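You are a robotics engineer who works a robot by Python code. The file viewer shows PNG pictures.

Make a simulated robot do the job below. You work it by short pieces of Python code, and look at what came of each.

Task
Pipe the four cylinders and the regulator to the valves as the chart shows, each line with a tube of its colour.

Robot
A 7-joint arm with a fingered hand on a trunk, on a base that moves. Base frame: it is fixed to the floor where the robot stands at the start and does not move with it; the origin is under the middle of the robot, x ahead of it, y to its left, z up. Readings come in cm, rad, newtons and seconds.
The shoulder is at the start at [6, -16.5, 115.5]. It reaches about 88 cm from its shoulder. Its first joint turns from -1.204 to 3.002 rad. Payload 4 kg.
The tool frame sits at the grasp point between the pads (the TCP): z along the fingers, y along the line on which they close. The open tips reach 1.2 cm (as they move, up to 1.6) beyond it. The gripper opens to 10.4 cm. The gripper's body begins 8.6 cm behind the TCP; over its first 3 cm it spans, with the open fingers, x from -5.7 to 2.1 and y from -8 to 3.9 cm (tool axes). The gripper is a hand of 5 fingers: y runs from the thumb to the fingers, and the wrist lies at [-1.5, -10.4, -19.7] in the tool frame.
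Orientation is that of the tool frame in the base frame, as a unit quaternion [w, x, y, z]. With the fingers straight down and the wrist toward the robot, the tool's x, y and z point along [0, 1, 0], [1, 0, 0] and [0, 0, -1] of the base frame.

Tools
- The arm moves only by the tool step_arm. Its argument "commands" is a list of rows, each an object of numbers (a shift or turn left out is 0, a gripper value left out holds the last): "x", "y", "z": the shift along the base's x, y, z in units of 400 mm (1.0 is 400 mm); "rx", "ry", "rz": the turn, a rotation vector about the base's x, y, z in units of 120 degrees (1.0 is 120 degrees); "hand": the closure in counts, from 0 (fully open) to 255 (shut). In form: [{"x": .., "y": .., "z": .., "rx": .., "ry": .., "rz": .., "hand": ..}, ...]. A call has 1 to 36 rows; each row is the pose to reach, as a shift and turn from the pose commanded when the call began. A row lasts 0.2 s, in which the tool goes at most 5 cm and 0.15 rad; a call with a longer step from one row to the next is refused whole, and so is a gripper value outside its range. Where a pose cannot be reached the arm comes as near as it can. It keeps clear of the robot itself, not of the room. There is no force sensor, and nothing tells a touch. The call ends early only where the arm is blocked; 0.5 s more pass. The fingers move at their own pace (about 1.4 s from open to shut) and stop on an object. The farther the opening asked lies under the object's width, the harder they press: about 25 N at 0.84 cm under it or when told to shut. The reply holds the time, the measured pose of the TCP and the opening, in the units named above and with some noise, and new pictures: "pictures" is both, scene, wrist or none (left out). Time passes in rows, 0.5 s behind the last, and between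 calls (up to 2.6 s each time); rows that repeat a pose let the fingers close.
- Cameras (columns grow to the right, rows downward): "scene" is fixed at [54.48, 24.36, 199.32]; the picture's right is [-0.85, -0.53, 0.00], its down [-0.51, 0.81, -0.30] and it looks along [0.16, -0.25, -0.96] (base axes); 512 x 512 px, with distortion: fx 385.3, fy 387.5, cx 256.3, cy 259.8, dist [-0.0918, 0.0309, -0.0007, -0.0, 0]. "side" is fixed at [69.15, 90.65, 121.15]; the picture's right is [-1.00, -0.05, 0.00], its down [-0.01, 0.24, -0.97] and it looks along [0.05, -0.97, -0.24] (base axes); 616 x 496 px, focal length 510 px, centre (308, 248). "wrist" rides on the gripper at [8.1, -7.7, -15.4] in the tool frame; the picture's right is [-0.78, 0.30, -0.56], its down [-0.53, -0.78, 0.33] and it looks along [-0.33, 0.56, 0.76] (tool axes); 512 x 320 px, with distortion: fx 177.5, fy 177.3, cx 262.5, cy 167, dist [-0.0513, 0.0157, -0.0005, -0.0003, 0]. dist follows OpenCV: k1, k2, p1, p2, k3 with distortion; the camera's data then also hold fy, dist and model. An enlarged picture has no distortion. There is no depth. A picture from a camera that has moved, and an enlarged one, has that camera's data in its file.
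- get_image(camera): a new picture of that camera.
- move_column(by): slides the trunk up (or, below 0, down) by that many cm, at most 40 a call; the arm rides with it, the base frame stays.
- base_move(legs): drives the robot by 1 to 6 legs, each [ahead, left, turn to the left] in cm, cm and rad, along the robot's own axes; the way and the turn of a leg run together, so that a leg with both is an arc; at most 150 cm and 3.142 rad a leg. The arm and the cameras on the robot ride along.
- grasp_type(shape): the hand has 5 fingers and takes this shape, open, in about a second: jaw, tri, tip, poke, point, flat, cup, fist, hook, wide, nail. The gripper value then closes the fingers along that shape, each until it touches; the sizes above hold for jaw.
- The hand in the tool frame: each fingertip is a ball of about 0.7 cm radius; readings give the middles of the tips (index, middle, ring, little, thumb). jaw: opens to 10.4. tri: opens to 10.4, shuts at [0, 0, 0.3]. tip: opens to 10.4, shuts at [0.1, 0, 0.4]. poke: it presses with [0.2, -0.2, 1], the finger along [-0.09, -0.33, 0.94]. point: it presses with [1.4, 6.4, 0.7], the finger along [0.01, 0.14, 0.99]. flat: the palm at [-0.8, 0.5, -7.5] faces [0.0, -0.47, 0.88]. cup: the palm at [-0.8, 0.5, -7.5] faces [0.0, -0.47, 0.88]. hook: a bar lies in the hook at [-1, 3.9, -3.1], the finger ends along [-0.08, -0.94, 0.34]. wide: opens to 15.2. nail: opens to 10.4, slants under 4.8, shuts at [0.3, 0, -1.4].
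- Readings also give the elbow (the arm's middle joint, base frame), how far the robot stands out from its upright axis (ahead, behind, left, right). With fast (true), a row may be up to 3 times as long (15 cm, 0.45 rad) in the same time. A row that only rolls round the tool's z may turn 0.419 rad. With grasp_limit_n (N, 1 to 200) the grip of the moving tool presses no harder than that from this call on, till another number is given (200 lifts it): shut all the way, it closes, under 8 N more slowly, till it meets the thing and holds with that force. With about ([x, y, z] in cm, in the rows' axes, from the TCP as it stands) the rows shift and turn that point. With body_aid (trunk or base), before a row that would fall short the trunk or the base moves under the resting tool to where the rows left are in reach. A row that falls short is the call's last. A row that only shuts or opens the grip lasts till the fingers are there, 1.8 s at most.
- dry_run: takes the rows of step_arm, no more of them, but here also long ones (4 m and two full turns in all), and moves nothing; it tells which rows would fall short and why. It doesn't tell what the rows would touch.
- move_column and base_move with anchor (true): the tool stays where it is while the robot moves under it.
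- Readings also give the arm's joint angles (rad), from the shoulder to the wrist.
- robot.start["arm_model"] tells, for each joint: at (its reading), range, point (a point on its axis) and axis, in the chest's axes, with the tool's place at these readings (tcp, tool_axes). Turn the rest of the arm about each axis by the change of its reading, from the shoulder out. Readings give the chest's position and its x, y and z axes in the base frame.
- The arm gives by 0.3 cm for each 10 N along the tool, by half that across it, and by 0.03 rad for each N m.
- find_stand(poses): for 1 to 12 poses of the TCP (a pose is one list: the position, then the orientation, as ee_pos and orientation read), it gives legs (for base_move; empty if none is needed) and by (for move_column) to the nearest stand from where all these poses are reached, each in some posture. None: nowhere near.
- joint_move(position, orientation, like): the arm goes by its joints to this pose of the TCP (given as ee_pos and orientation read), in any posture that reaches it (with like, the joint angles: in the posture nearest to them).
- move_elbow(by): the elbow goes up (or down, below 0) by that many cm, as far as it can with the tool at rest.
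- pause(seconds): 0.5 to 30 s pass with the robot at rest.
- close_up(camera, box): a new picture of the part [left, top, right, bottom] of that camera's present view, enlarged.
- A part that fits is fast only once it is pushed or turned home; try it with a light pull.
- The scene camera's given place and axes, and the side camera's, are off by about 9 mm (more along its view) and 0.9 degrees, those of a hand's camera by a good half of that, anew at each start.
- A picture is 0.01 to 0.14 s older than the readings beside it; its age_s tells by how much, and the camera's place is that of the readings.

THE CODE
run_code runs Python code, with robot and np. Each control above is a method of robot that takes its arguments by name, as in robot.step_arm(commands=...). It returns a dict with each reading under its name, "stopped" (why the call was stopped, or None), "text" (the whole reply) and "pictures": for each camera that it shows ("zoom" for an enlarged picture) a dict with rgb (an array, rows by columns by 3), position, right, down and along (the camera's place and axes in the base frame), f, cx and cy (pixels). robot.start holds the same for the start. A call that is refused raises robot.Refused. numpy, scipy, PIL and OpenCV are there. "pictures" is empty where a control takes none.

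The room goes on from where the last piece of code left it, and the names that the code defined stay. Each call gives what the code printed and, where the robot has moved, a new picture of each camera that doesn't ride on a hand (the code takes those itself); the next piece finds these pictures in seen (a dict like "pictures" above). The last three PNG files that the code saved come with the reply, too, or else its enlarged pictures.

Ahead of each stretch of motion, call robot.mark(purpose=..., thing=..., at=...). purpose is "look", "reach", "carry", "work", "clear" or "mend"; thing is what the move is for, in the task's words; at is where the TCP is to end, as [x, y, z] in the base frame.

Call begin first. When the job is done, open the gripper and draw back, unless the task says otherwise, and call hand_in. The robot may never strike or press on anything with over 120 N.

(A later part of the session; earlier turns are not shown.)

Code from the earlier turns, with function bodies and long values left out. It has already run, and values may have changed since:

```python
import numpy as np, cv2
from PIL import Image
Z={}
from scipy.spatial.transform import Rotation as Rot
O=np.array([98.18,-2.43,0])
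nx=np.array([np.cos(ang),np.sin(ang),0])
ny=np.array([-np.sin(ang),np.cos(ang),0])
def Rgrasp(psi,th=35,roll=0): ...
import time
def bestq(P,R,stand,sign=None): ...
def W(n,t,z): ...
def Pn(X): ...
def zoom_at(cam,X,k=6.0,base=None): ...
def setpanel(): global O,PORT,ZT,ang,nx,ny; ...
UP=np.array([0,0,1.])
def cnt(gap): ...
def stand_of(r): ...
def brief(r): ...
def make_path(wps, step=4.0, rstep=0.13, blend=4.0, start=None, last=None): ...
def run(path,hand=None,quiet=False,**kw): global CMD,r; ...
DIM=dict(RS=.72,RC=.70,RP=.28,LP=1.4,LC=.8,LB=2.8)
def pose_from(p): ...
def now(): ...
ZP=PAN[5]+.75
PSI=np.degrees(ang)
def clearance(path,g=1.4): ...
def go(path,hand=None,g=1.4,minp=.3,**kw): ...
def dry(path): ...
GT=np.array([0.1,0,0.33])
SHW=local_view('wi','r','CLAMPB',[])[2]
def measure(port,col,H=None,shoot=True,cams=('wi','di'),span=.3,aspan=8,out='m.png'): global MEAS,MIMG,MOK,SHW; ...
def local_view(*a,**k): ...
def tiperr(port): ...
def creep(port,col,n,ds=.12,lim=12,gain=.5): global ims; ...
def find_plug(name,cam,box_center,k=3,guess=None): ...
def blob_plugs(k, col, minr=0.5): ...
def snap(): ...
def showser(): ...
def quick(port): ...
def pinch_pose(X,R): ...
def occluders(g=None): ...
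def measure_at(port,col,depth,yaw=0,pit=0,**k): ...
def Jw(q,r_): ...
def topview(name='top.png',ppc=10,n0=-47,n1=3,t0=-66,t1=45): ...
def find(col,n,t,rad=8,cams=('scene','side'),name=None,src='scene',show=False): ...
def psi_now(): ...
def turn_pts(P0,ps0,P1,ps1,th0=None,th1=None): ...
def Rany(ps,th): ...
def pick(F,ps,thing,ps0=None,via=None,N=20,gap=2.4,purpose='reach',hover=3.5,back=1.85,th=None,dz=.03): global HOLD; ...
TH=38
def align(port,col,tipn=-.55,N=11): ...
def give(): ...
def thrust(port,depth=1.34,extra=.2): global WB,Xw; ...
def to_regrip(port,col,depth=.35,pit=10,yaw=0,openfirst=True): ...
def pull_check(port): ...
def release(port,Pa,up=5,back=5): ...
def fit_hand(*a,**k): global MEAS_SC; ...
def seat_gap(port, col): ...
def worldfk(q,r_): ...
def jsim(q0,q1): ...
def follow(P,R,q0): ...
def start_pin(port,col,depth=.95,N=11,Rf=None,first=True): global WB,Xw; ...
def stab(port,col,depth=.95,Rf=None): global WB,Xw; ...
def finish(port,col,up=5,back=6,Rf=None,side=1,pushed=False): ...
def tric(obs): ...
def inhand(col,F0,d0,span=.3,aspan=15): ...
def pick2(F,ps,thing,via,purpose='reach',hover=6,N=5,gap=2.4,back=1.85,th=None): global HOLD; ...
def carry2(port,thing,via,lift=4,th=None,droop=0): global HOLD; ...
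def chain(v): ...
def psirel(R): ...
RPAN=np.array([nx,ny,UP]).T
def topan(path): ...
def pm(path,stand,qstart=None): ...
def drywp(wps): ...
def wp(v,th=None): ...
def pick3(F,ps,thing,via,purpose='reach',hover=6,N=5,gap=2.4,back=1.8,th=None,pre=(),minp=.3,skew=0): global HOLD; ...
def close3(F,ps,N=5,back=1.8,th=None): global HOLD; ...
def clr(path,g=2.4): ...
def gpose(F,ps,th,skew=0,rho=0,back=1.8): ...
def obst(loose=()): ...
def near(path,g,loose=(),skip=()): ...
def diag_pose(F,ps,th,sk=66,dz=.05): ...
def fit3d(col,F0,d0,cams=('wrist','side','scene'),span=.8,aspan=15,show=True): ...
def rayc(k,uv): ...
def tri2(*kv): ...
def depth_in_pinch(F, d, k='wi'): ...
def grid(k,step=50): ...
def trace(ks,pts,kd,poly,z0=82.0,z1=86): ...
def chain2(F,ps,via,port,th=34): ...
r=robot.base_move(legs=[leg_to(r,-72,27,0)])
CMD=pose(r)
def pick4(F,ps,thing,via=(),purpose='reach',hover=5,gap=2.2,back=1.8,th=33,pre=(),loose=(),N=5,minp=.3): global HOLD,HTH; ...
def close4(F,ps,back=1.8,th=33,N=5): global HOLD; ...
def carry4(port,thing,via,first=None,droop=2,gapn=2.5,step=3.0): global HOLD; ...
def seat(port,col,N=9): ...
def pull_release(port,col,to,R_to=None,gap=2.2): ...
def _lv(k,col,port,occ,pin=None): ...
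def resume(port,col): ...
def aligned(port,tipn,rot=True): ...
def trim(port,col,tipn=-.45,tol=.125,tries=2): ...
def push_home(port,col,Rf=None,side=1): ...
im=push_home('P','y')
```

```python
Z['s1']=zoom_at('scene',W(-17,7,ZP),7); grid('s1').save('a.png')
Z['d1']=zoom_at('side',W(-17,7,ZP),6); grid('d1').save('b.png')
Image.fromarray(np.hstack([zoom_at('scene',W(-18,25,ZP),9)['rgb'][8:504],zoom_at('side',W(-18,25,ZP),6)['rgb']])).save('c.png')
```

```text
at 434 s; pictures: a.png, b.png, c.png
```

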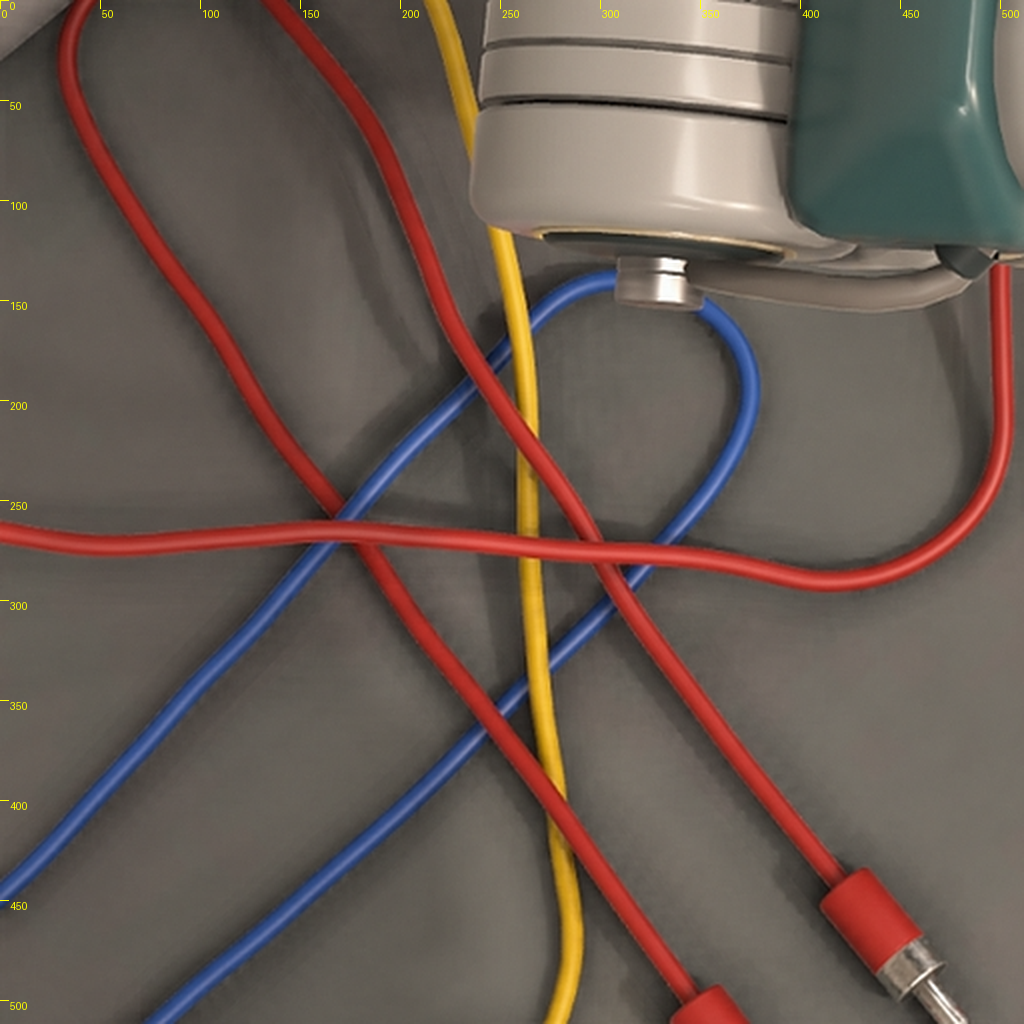

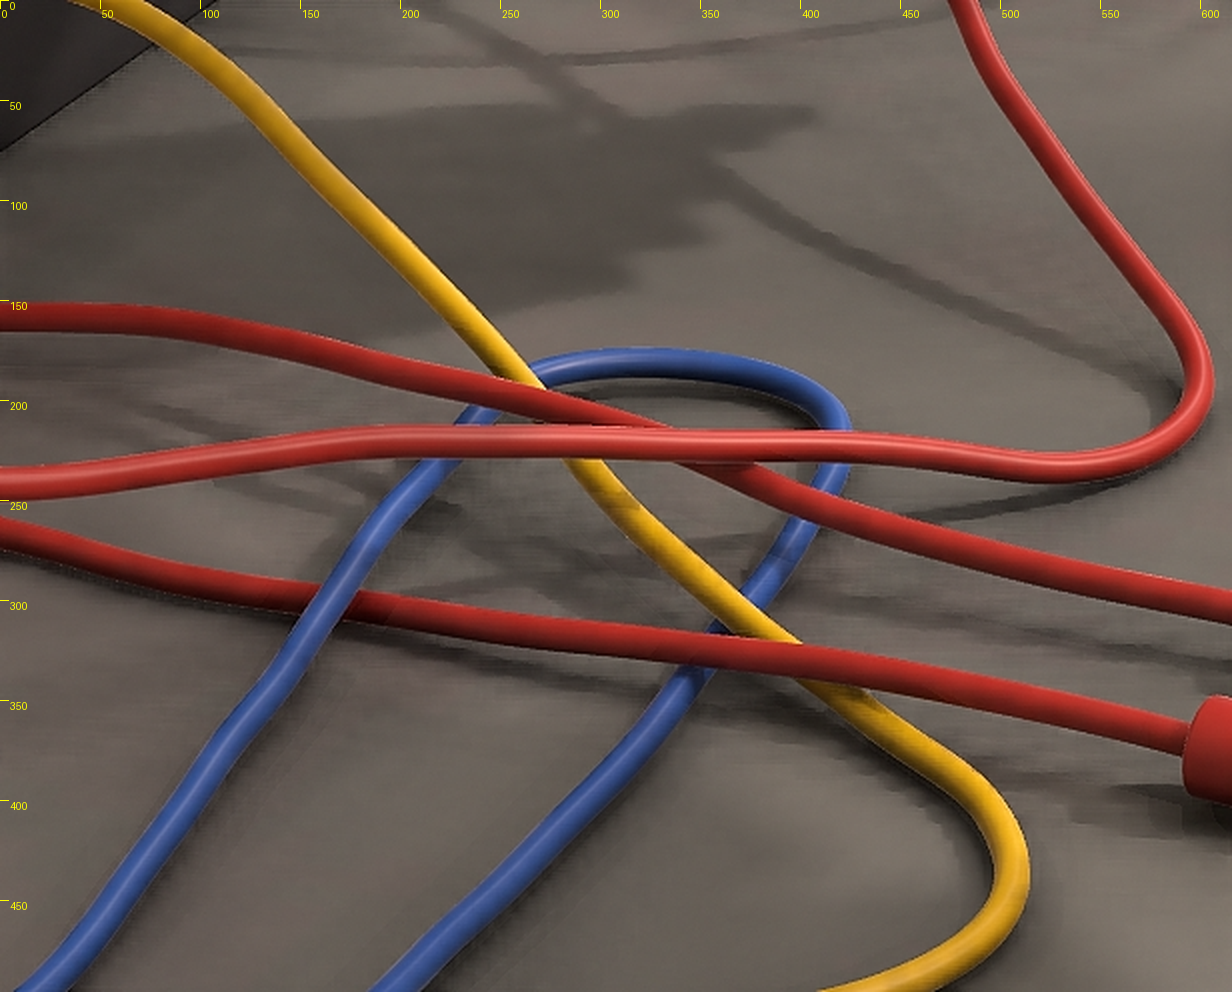

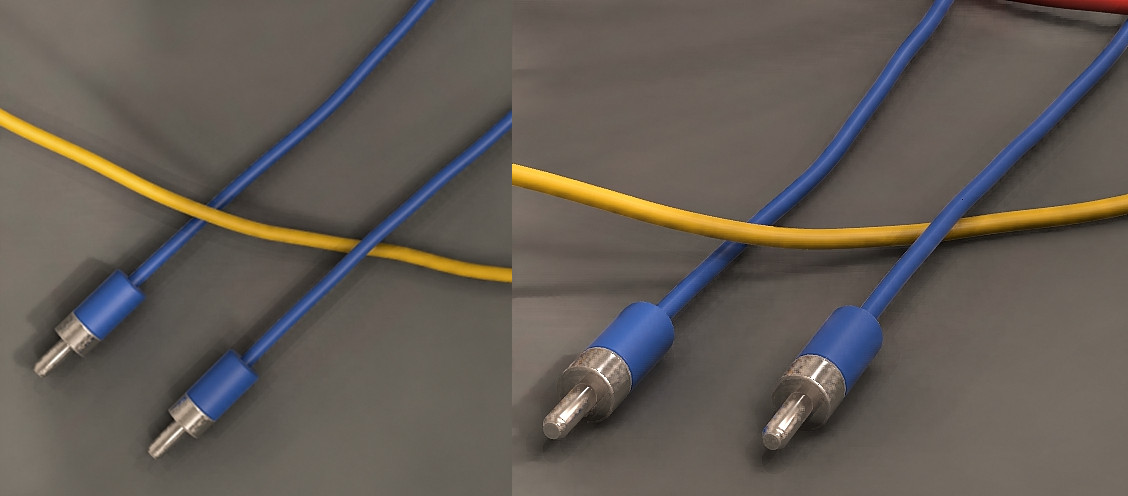

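```python
print('R2 right'); SR=trace('s1',[(150,17),(175,52),(196,90),(212,130),(230,172),(250,200),(275,240)],'d1',[(0,158),(60,159),(120,168),(180,182),(240,195),(300,210),(360,234),(420,258)])
print('B1 bend'); SB=trace('s1',[(215,213),(245,183),(275,150),(300,140),(355,155),(374,185),(370,218),(350,250)],'d1',[(160,300),(190,255),(215,232),(240,208),(275,186),(320,180),(370,186),(405,200),(417,220),(405,255),(385,290)],82,84)
print('Y'); SY=trace('s1',[(222,15),(235,60),(252,120),(261,180),(263,240)],'d1',[(60,0),(110,35),(160,85),(210,135),(260,185),(300,238),(340,280)],82.3,87)
print('R1'); _=trace('s1',[(100,270),(170,265),(260,274),(350,281),(420,290)],'d1',[(0,242),(100,231),(200,220),(300,222),(400,223),(500,231),(560,230)],82.3,86)
```

```text
R2 right
(150, 17) [-4.48  3.05 82.94] 2.4
(175, 52) [-6.7   3.34 83.28] 0.8
(196, 90) [-8.83  3.83 83.5 ] 0.7
(212, 130) [-10.84   4.55  83.7 ] 1.0
(230, 172) [-12.96   5.25  83.88] 0.4
(250, 200) [-14.54   5.43  83.82] 0.5
(275, 240) [-16.68   5.8   83.72] 0.3
B1 bend
(215, 213) [-13.71   6.91  83.08] 0.3
(245, 183) [-13.5    5.    82.88] 0.2
(275, 150) [-13.1    2.94  82.42] 0.4
(300, 140) [-13.57   1.81  82.6 ] 0.1
(355, 155) [-15.74   0.41  82.34] 0.7
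(374, 185) [-17.35   0.7   82.18] 0.4
(370, 218) [-18.37   1.84  82.08] 2.4
(350, 250) [-19.1    3.57  82.92] 2.3
Y
(222, 15) [-7.9   0.98 86.32] 0.2
(235, 60) [-9.66  1.84 85.58] 0.6
(252, 120) [-11.98   3.    84.54] 0.7
(261, 180) [-14.2    4.47  83.92] 0.7
(263, 240) [-16.2    6.17  83.32] 0.7
R1
(100, 270) [-13.03  12.44  85.6 ] 0.9
(170, 265) [-14.79  10.04  85.1 ] 1.2
(260, 274) [-17.57   7.35  84.3 ] 0.7
(350, 281) [-20.27   4.55  83.3 ] 1.7
(420, 290) [-22.53   2.46  82.56] 0.2
at 434 s; pictures: none, as the robot has not moved
```

```python
Xt=W(-7.1,3.42,83.3); Rg=Rgrasp(PSI-12,28,-14); print('y up',Rg[2,1]); Pg=Xt-Rg@GT
def wq(n,t,z,ps,th,ro=0): return (W(n,t,z),Rgrasp(PSI+ps,th,ro))
up_=[wq(-9,4.5,92,-12,34,-8),wq(-11,5,108,-14,50),wq(-12,6,126,-18,60)]
over=[wq(-24,20,124,-60,55),wq(-33,29,113,-100,45),wq(-35.5,17,103,-100,38),wq(-37.5,7,91,-100,28),wq(-38,4.5,83.8,-100,24)]
pth=[(Pg,Rg)]+make_path(up_+over,step=3.5,rstep=.13,blend=5,start=(Pg,Rg))
for z in (116,124,132,140): print(z,pm(pth,stand_of(r)[:3]+(z,)))
print(drywp([wq(-14,0,93,-30,30),(Pg+UP*6,Rg),(Pg,Rg)]+up_+over)[:400])
```

```text
y up 0.24192189559966776
116 [(-0.16, [1.6, 0.3, -2.2, 1.3, -2.1, 1.7, -0.2], [2.0, 0.5, -2.7, 1.9, -0.8, 1.3, 1.1]), (-1.96, [-1.9, -2.4, -1.5, 1.3, -2.5, -0.8, 2.0], [-2.4, -2.3, -2.2, 1.9, -1.8, -2.0, 2.4])]
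124 [(-0.03, [1.4, 0.3, -2.1, 1.1, -2.2, 1.6, -0.2], [1.7, 0.5, -2.5, 1.7, -1.0, 1.3, 1.1]), (-2.07, [-2.0, -2.5, -1.6, 1.1, -2.6, -0.8, 2.2], [-2.6, -2.4, -2.3, 1.7, -1.5, -1.9, 2.6])]
132 [(0.05, [1.1, 0.2, -2.1, 0.8, -2.4, 1.5, -0.2], [1.5, 0.5, -2.5, 1.5, -1.1, 1.2, 1.1]), (-0.55, [0.7, 0.1, -0.6, 0.8, -0.6, -1.5, 2.4], [0.3, -0.4, 0.5, 1.5, -1.1, -2.1, 2.9])]
140 None
would fall short: row 7, 8, 9 (row 7: joint 3, 6 at its end (1 is at the shoulder); short by 2.5 cm and 0.105 rad; another posture of the arm reaches the last pose; with body_aid the robot looks for a place from which the rows are in reach)
fingertips at the last pose, as now bent (base frame): [[61.2, 12.6, 83.5], [64.5, 14.2, 87.9], [65.5, 15.7, 87.8], [66.2, 16.9, 88.0], [64.6, 11.1, 83.6]]
at 434 s; pictures: scene, side
```

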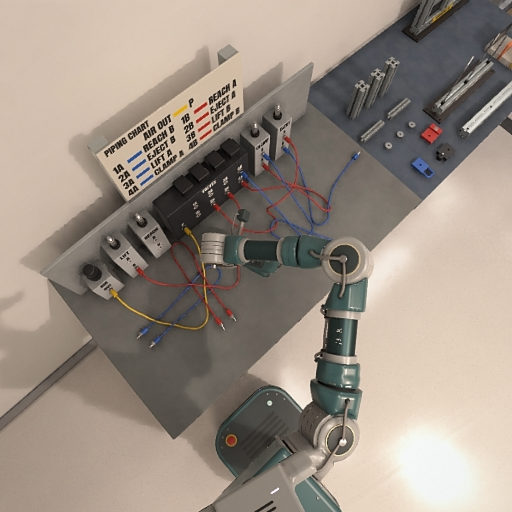

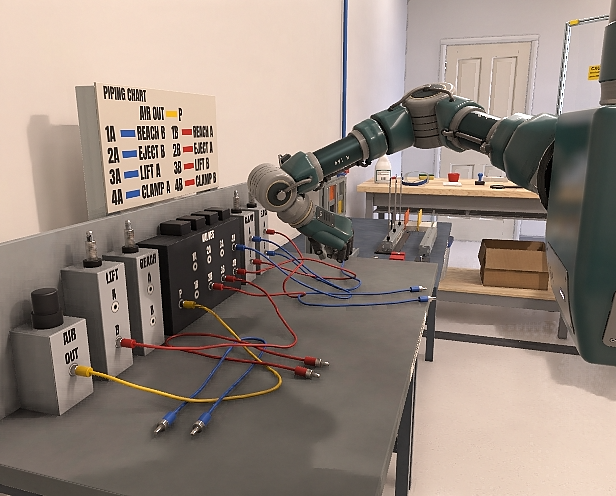

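```python
def tab(wps,z):
    out=[]
    for P,R in wps:
        m,q,e=bestq(Pn(P),RPAN.T@R,stand_of(r)[:3]+(z,),1); out.append(round(float(m),2))
    return out
for z in (136,142,148):
  for th in (35,55):
    ov=[wq(-12,6,126,-18,50),wq(-24,20,124,-60,th),wq(-33,29,113,-100,th),wq(-35.5,17,103,-100,(th+24)/2),wq(-37.5,7,91,-100,28),wq(-38,4.5,83.8,-100,24)]
    print(z,th,tab(ov,z),pm(make_path(ov[1:],step=3.5,rstep=.13,blend=5,start=ov[0]),stand_of(r)[:3]+(z,)) and pm(make_path(ov[1:],step=3.5,rstep=.13,blend=5,start=ov[0]),stand_of(r)[:3]+(z,))[0][0])
# other lay: heading -225 into the free triangle on the right
for z in (126,136,142):
    ov=[wq(-12,6,126,-18,50),wq(-20,-6,124,-90,40),wq(-22,-14,118,-170,35),wq(-22,-16,112,-225,30),wq(-29,-8,102,-225,28),wq(-36,-1,83.8,-225,24)]
    print('right',z,tab(ov,z))
print(robot.start.get('chest position'),[k for k in robot.start.keys()])
```

```text
136 35 [0.24, 0.15, 0.28, 0.39, 0.44, 0.51] 0.15
136 55 [0.24, 0.07, 0.05, 0.33, 0.44, 0.51] 0.04
142 35 [0.25, 0.19, 0.3, 0.43, 0.49, 0.56] 0.2
142 55 [0.25, 0.09, 0.07, 0.33, 0.49, 0.56] 0.04
148 35 [0.27, 0.2, 0.3, 0.44, 0.53, 0.6] 0.22
148 55 [0.27, 0.11, 0.05, 0.35, 0.53, 0.6] 0.05
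right 126 [0.27, 0.09, -9.0, 0.4, 0.63, 0.8]
right 136 [0.24, 0.07, -9.0, 0.53, 0.84, 1.07]
right 142 [0.25, 0.07, -9.0, 0.56, 0.96, 1.18]
[0.19, -0.04, 115.49] ['stopped', 'text', 't', 'ee_pos', 'orientation', 'finger_gap', 'shape', 'fingertips', 'joint angles', 'elbow', 'trunk travel left (down, up)', 'robot x, y, heading', 'stands out', 'chest position', 'chest axes', 'pictures', 'arm_model']
at 434 s; pictures: none, as the robot has not moved
```

```python
print(r['trunk travel left (down, up)'])
robot.mark(purpose='reach',thing='middle of the last red tube, to lift it out from under the others',at=Pg.round(1).tolist())
path=make_path([wq(-15,-2,94,-35,32),(Pg+ny*2.2+UP*7,Rg),(Pg+ny*1.5+UP*1.7,Rg),(Pg+UP*.35,Rg)],step=3.4,rstep=.135,blend=2)+[(Pg,Rg)]
near(path,1.3); go(path,cnt(1.3),1.3); time.sleep(.15); print(r['fingertips'][0],r['fingertips'][4])
Image.fromarray(np.hstack([zoom_at('wrist',Xt,4)['rgb'],zoom_at('side',Xt+UP,9)['rgb'][88:408]])).save('a.png')
```

```text
[-65.5, 25.5]
near: {'Ptube': (0.1, 2, 13)}
clear: panel [2.6, 18.0, 9.0] bench [1.3, 5.0, 13.0]
t 437.6 TCP(n,t,z) [-7.14  3.45 83.56] gap 1.24 q [1.62, 0.326, -2.279, 1.283, -2.061, 1.627, -0.154] elb [-34.   1. 116.] H 115.94 stopped None | err [ 0.16 -0.12  0.02] [ 0.06  0.05 -0.16]
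[-0.05, 1.34, 0.47] [0.05, -1.41, 0.32]
at 438 s; pictures: scene, side, a.png
```

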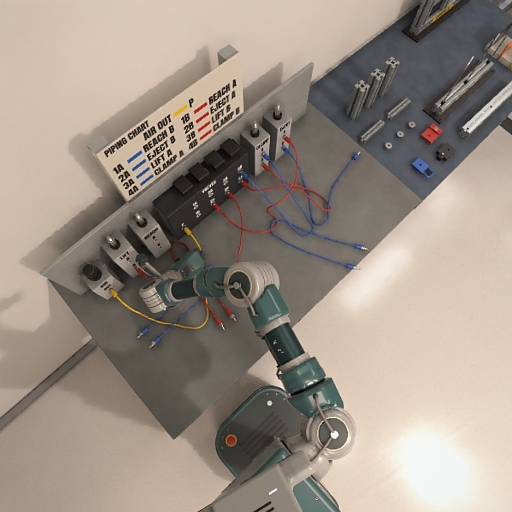

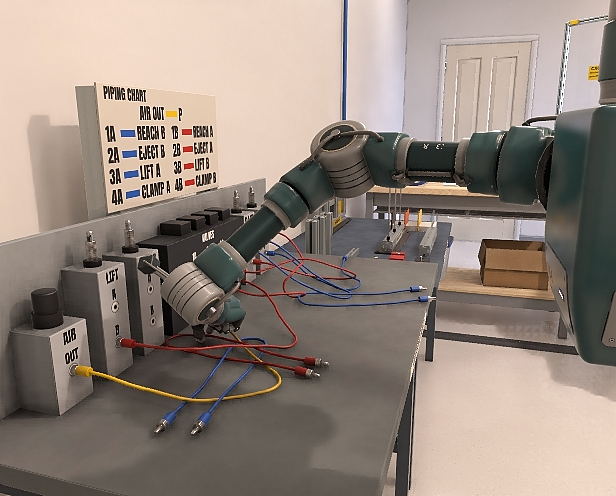

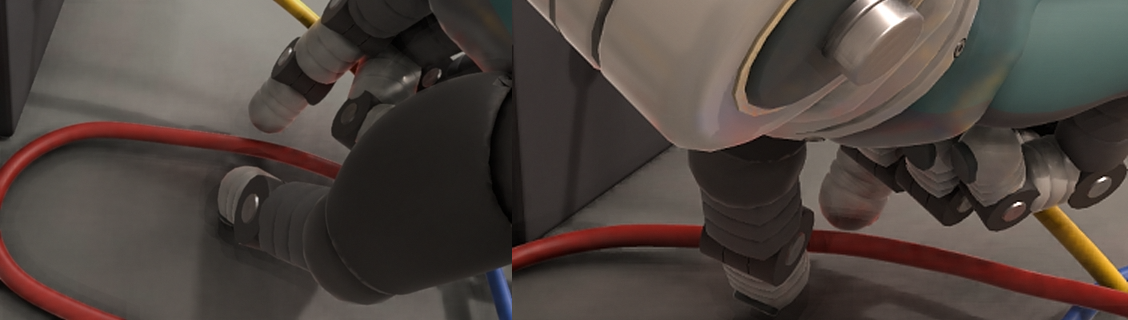

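```python
run([(CMD[0]-UP*.1,CMD[1])],255,grasp_limit_n=7,quiet=True); print(r['fingertips'][0],r['fingertips'][4])
robot.mark(purpose='carry',thing='last red tube, lifted free and laid along the front',at=W(-38,4.5,83.8).round(1).tolist())
go(make_path([(Pg+UP*4+ny*1.2-nx*.5,Rg),wq(-10.5,5.5,102,-14,40)],step=3,rstep=.12,blend=3),None,.4); time.sleep(.2); print(r['fingertips'][0],r['fingertips'][4])
Image.fromarray(zoom_at('side',W(-15,8,92),2.3)['rgb']).save('a.png'); Image.fromarray(zoom_at('wrist',CMD[0],2.5)['rgb']).save('b.png')
```

```text
[0.03, 0.72, 0.53] [-0.04, -1.06, 0.28]
clear: panel [2.7, 18.0, 0.0] bench [2.4, 5.0, 0.0]
t 441.9 TCP(n,t,z) [ -9.93   5.73 102.24] gap 0.0 q [1.986, 0.553, -2.115, 1.733, -2.005, 1.763, 0.009] elb [-39.  -6. 127.] H 115.94 stopped None | err [0.62 0.08 0.24] [-0.08  0.31  0.06]
[0.18, 0.16, 0.37] [0.07, -0.72, 0.43]
at 444 s; pictures: scene, side, a.png, b.png
```

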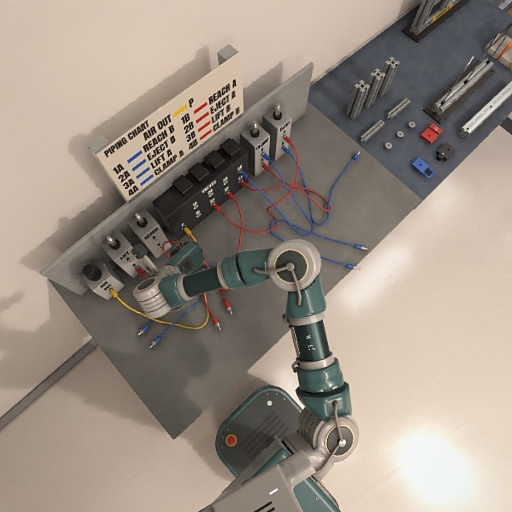

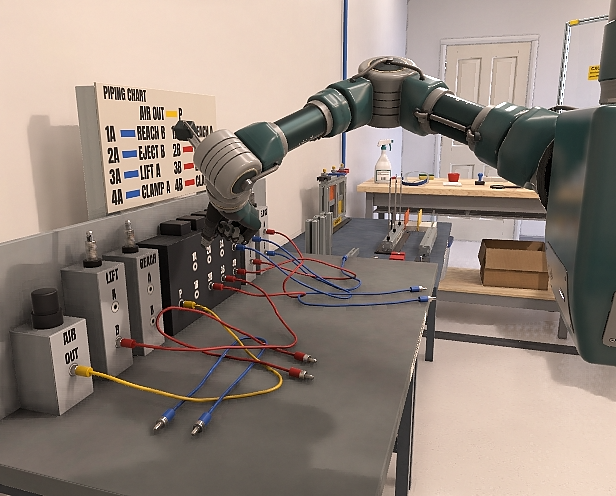

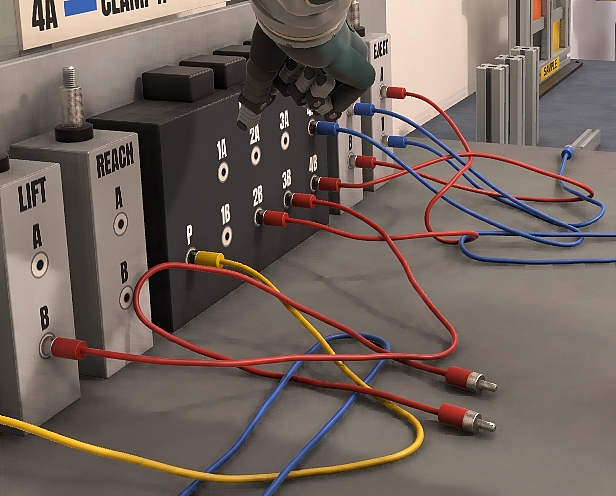

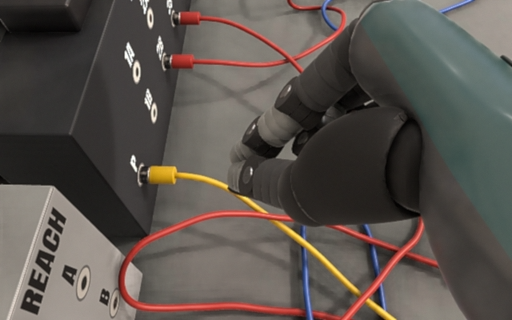

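```python
Z['w2']=zoom_at('wrist',W(-6,6,88),3); grid('w2').save('a.png')
Z['d1']=zoom_at('side',W(-7,6,87),5); grid('d1').save('b.png')
```

```text
at 448 s; pictures: a.png, b.png
```

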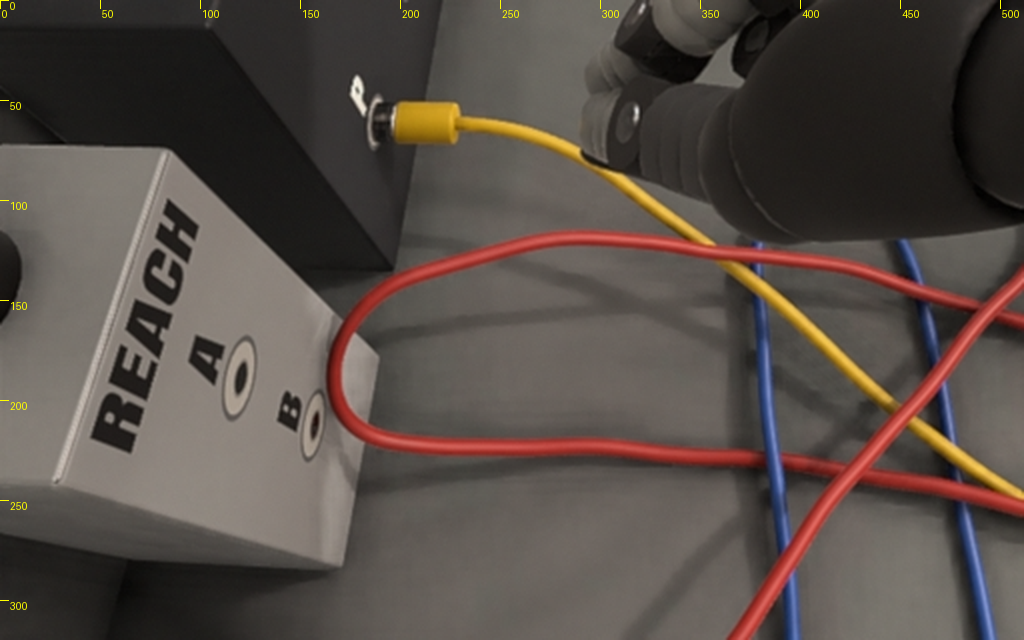

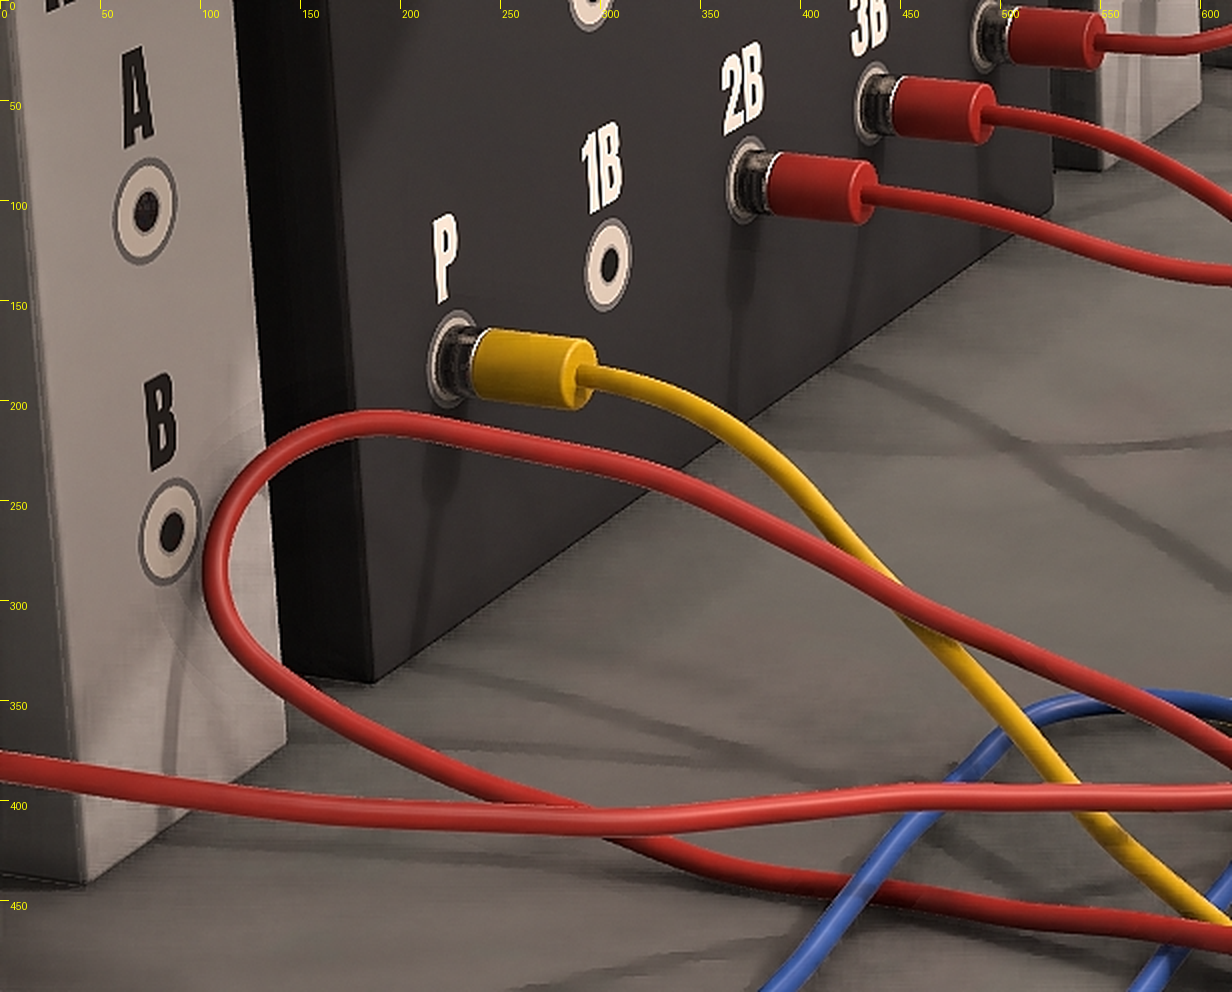

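```python
SR=trace('w2',[(185,150),(200,141),(230,130),(260,122),(290,118),(330,122)],'d1',[(110,270),(130,232),(160,215),(195,211),(250,220),(300,231),(350,247),(400,270),(450,298)],84,92)
Xt=SR[2]*.5+SR[3]*.5; dd=SR[1]-SR[4]; pst=np.degrees(np.arctan2(dd@ny,dd@nx)); print(Pn(Xt),pst)
Rg=Rgrasp(PSI+pst*.6,34); Pg=Xt-UP*1.35-Rg@GT
path=make_path([(Pg+UP*6,Rg),(Pg,Rg)],step=3.2,rstep=.13,blend=2.5); near(path,2); clearance(path,2); print(dry(path)[:30])
```

```text
(185, 150) [-1.02  6.02 88.34] 0.4
(200, 141) [-1.86  5.47 88.36] 0.5
(230, 130) [-3.52  4.62 87.94] 0.8
(260, 122) [-5.27  3.91 87.44] 0.4
(290, 118) [-7.1   3.39 86.8 ] 0.2
(330, 122) [-9.68  3.25 85.82] 0.0
[-4.397  4.267 87.69 ] 21.665608639153927
near: {'P': (0.8, 1, 7), 'Ptube': (-0.0, 9, 7)}
clear: panel [3.3, 0.0, 5.0] bench [4.7, 1.0, 7.0]
every row is in reach
fingerti
at 450 s; pictures: scene, side
```

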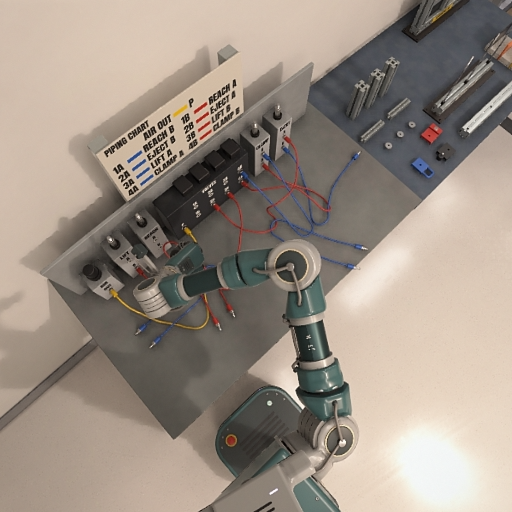

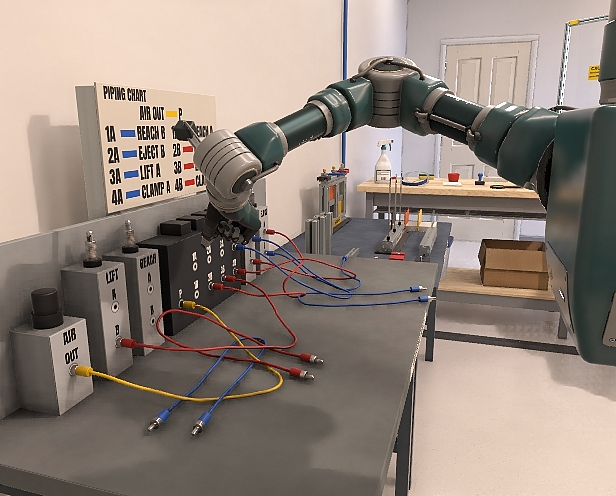

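```python
robot.mark(purpose='mend',thing='bend of the last red tube',at=Pg.round(1).tolist())
go(path,cnt(1.9),1.9); run([CMD],255,grasp_limit_n=10,quiet=True); print(r['fingertips'][0],r['fingertips'][4])
Image.fromarray(np.hstack([zoom_at('wrist',Xt,4)['rgb'],zoom_at('side',Xt,9)['rgb'][88:408]])).save('a.png')
```

```text
clear: panel [3.3, 0.0, 5.0] bench [4.7, 1.0, 7.0]
t 453.2 TCP(n,t,z) [-4.39  4.21 86.72] gap 1.67 q [1.695, 0.642, -2.187, 1.583, -2.386, 1.243, -0.297] elb [-38.  -8. 119.] H 116.36 stopped None | err [ 0.26 -0.07  0.16] [-0.2   0.14 -0.03]
[0.19, 0.49, 0.44] [-0.02, -0.61, 0.44]
at 455 s; pictures: scene, side, a.png
```

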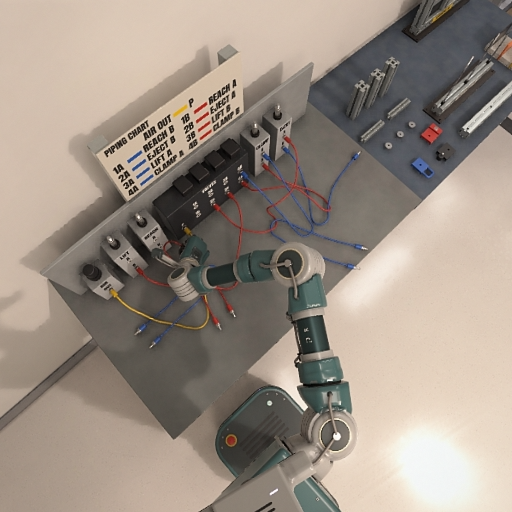

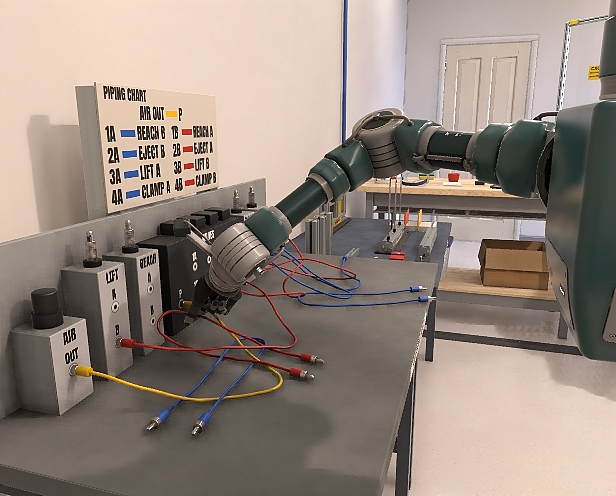

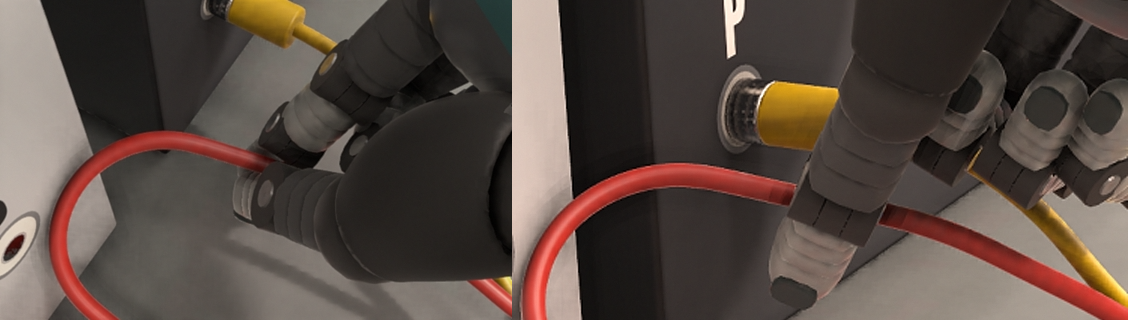

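```python
robot.mark(purpose='carry',thing='last red tube, lifted free and laid along the front',at=W(-38,2,84).round(1).tolist())
go(make_path([(Pg+UP*4+ny*1.0-nx*1.0,Rg),wq(-9,6.5,103,5,34)],step=3,rstep=.12,blend=3),None,.2); time.sleep(.2); print(r['fingertips'][0],r['fingertips'][4])
Image.fromarray(zoom_at('side',W(-15,8,92),2.3)['rgb']).save('a.png')
```

```text
clear: panel [3.8, 0.0, 0.0] bench [5.8, 1.0, 0.0]
t 457.3 TCP(n,t,z) [ -8.76   6.66 103.01] gap 0.0 q [2.0, 0.667, -2.059, 1.787, -2.087, 1.595, -0.351] elb [-41.  -9. 127.] H 115.98 stopped None | err [0.28 0.09 0.01] [-0.03  0.41  0.09]
[0.18, 0.19, 0.37] [-0.01, -0.46, 0.35]
at 457 s; pictures: scene, side, a.png
```

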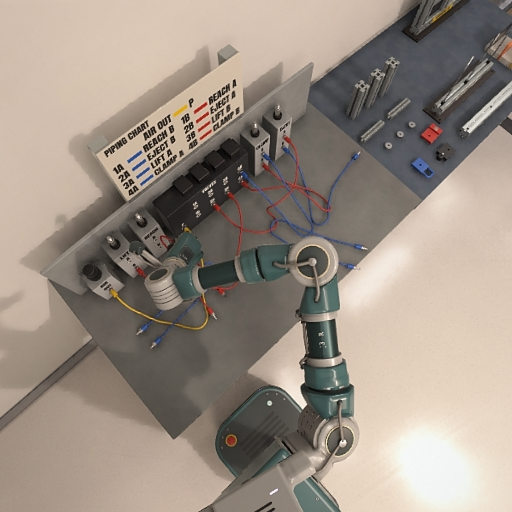

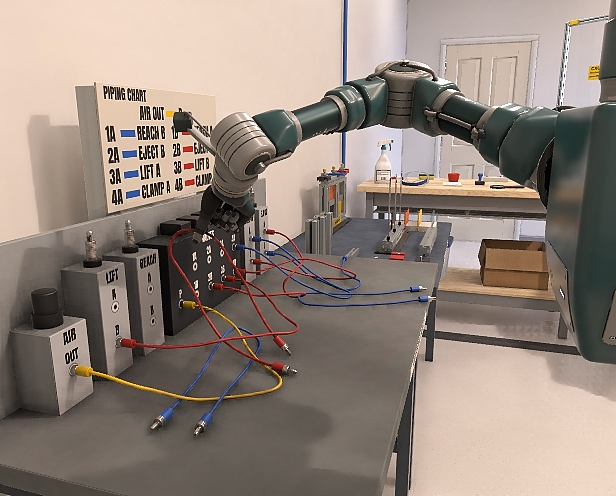

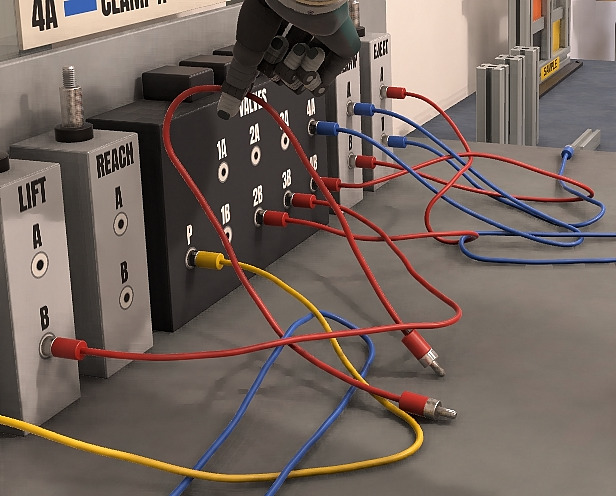

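```python
r=robot.move_column(by=20); CMD=(CMD[0]+UP*20,CMD[1]); brief(r); time.sleep(.4)
Image.fromarray(zoom_at('side',W(-13,8,100),1.9)['rgb']).save('a.png')
```

```text
t 460.5 TCP(n,t,z) [ -8.72   6.67 123.05] gap 0.0 q [2.005, 0.665, -2.068, 1.789, -2.084, 1.592, -0.346] elb [-40.  -9. 147.] H 135.93 stopped None | err [0.32 0.09 0.05] [-0.03  0.41  0.09]
at 462 s; pictures: scene, side, a.png
```

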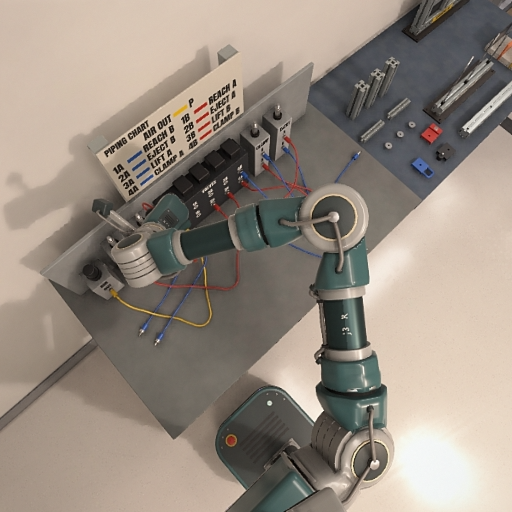

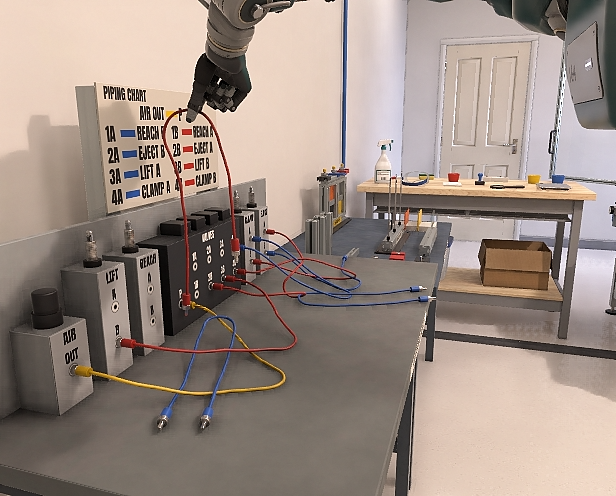

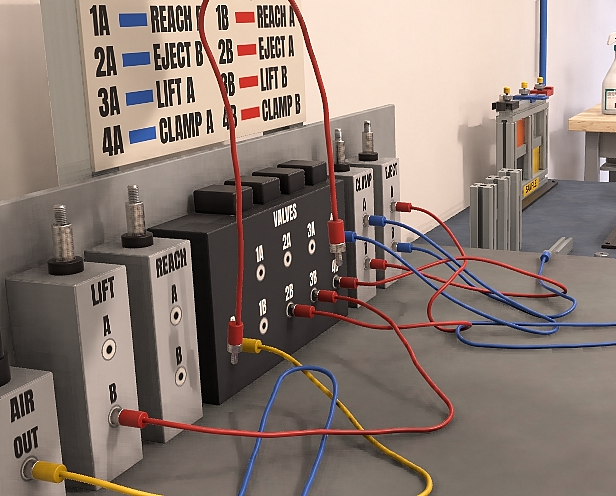

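```python
wps=[wq(-20,-6,123.5,10,32),wq(-26,-14,119.5,14,30),wq(-27.5,-11.5,114,16,28),wq(-32,-3,107.5,16,26),wq(-37,6,97,16,22),wq(-39,10,87,16,20),wq(-39,10,83.8,16,20)]
path=make_path(wps,step=3.0,rstep=.12,blend=3); print(pm(path,stand_of(r))[0]); print(len(path))
go(path,None,.2); time.sleep(.3)
Image.fromarray(zoom_at('side',W(-28,-2,84),2.6)['rgb']).save('a.png'); topview()
```

```text
(0.03, [0.7, -0.2, 0.0, 1.8, 2.3, 1.8, -1.9], [-0.5, -0.0, -0.2, 2.0, 2.4, 1.2, -1.4])
27
clear: panel [8.7, 0.0, 0.0] bench [2.0, 1.0, 26.0]
t 469.7 TCP(n,t,z) [-38.83  10.25  83.82] gap 0.0 q [1.023, 0.602, -2.274, 2.016, -2.822, 1.716, 0.22] elb [-42.  -7. 120.] H 135.96 stopped None | err [0.23 0.19 0.02] [-0.25  0.07 -0.16]
at 470 s; pictures: scene, side, a.png, top.png
```

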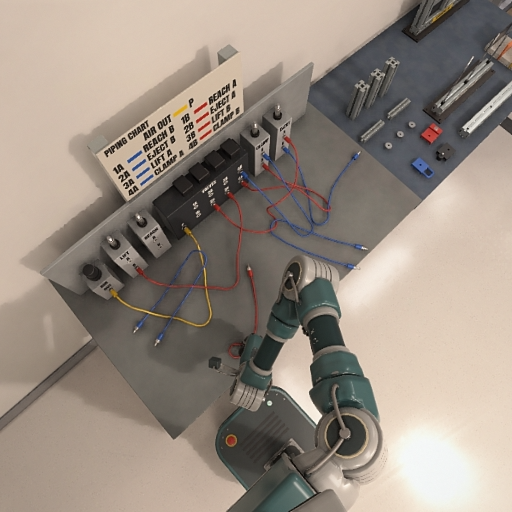

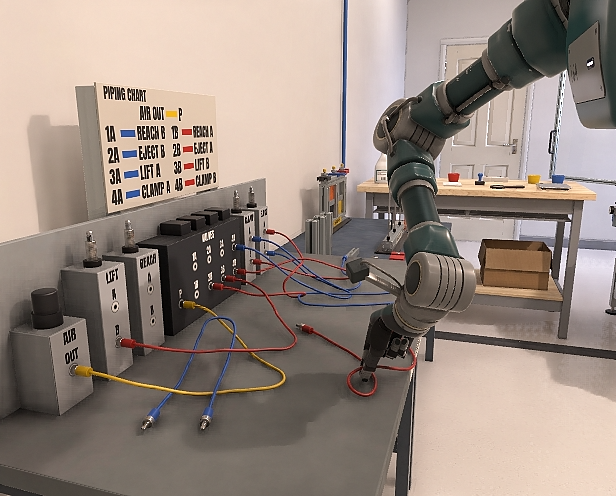

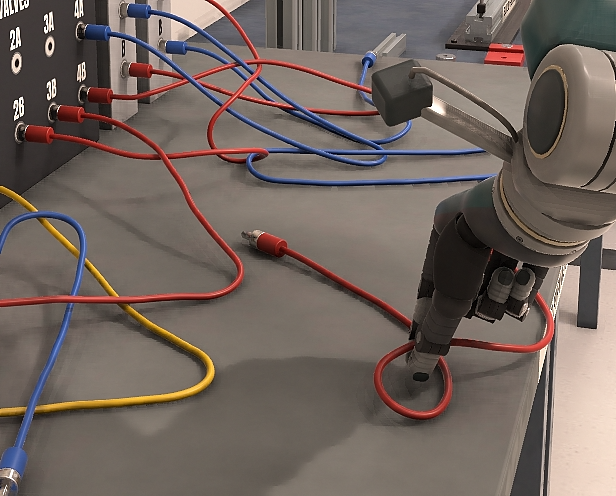

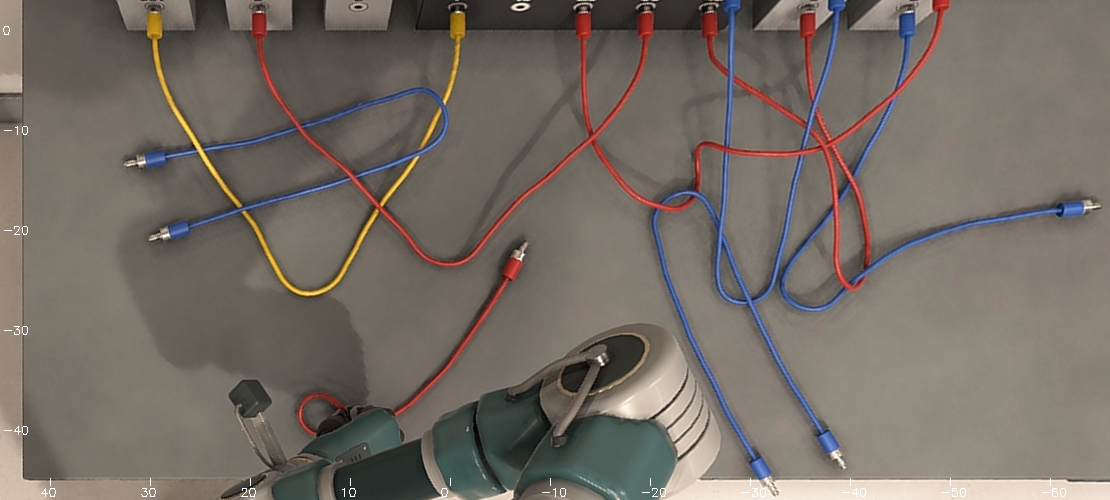

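```python
Image.fromarray(robot.get_image(camera='wrist')['pictures']['wrist']['rgb']).resize((1024,640),Image.LANCZOS).save('a.png')
Image.fromarray(zoom_at('side',W(-41,0,84),4.5)['rgb']).save('b.png'); Image.fromarray(zoom_at('scene',W(-40,-2,83),5)['rgb']).save('c.png')
```

```text
at 470 s; pictures: a.png, b.png, c.png
```

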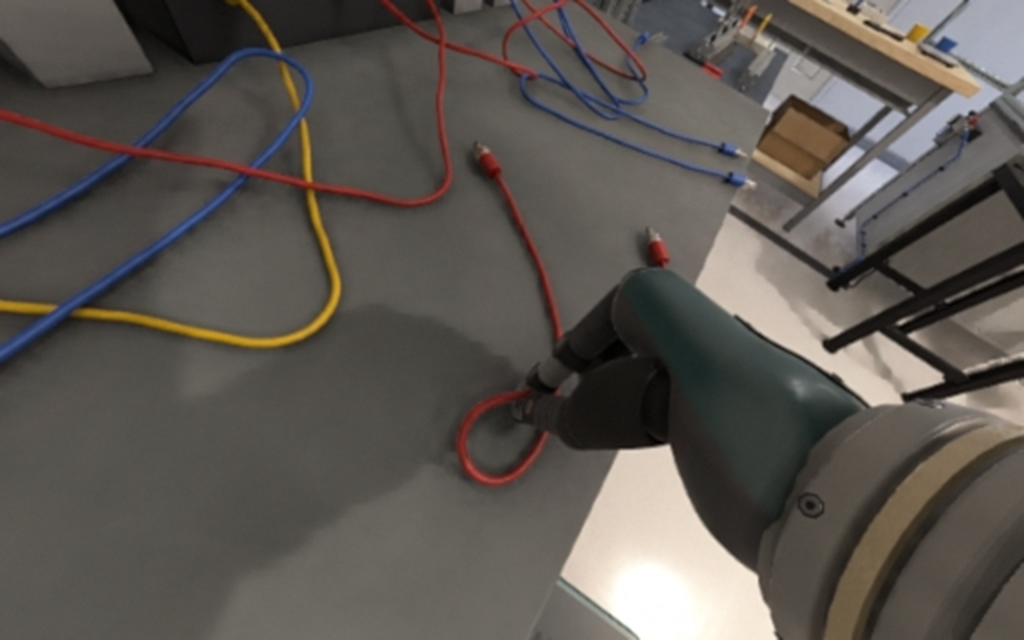

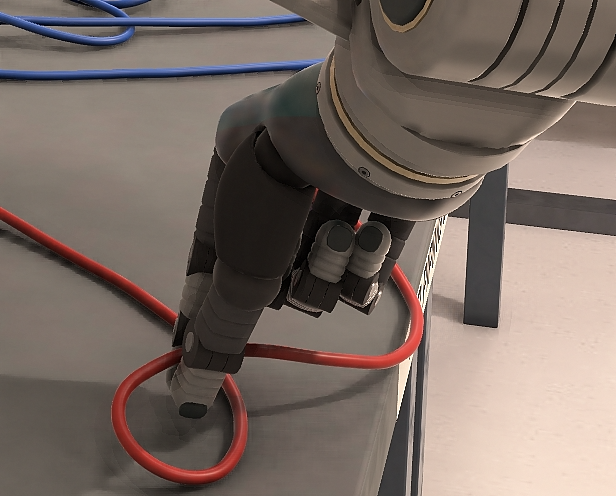

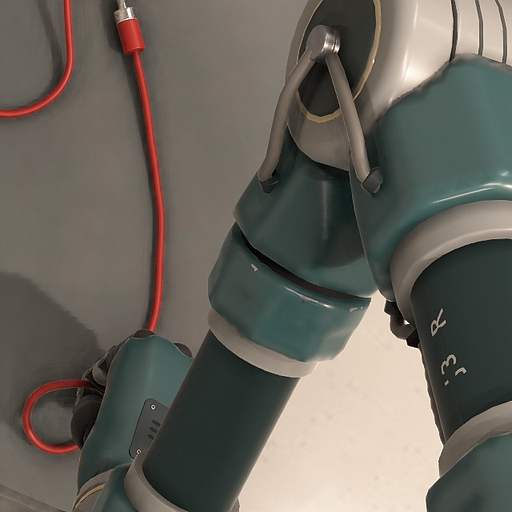

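```python
T1=wq(-34,8.5,83.5,4,20)
path=make_path([T1],step=2.2,rstep=.1); n1=len(path)
go(path,None,.2)
robot.mark(purpose='clear',thing='last red tube',at=W(-30,10,93).round(1).tolist())
path=[T1]+make_path([(T1[0]+UP*5+ny*.5,T1[1]),wq(-24,12,97,0,26)],step=3,rstep=.12,blend=2.5)
go(path,cnt(2.4),2.4); time.sleep(.3)
Image.fromarray(zoom_at('side',W(-28,-2,84),2.6)['rgb']).save('a.png'); topview()
```

```text
clear: panel [29.9, 18.0, 4.0] bench [1.7, 1.0, 2.0]
t 471.8 TCP(n,t,z) [-33.76   8.69  83.34] gap 0.0 q [1.042, 0.607, -2.149, 1.874, -2.656, 1.665, 0.211] elb [-42.  -7. 121.] H 135.96 stopped None | err [ 0.28  0.12 -0.16] [-0.22 -0.    0.42]
clear: panel [21.2, 18.0, 9.0] bench [1.7, 1.0, 0.0]
t 475.5 TCP(n,t,z) [-23.73  12.29  96.97] gap 2.34 q [1.34, 0.562, -2.012, 1.936, -2.395, 1.798, 0.141] elb [-38.  -6. 129.] H 136.02 stopped None | err [ 0.33  0.21 -0.03] [0.18 0.2  0.11]
at 476 s; pictures: scene, side, a.png, top.png
```

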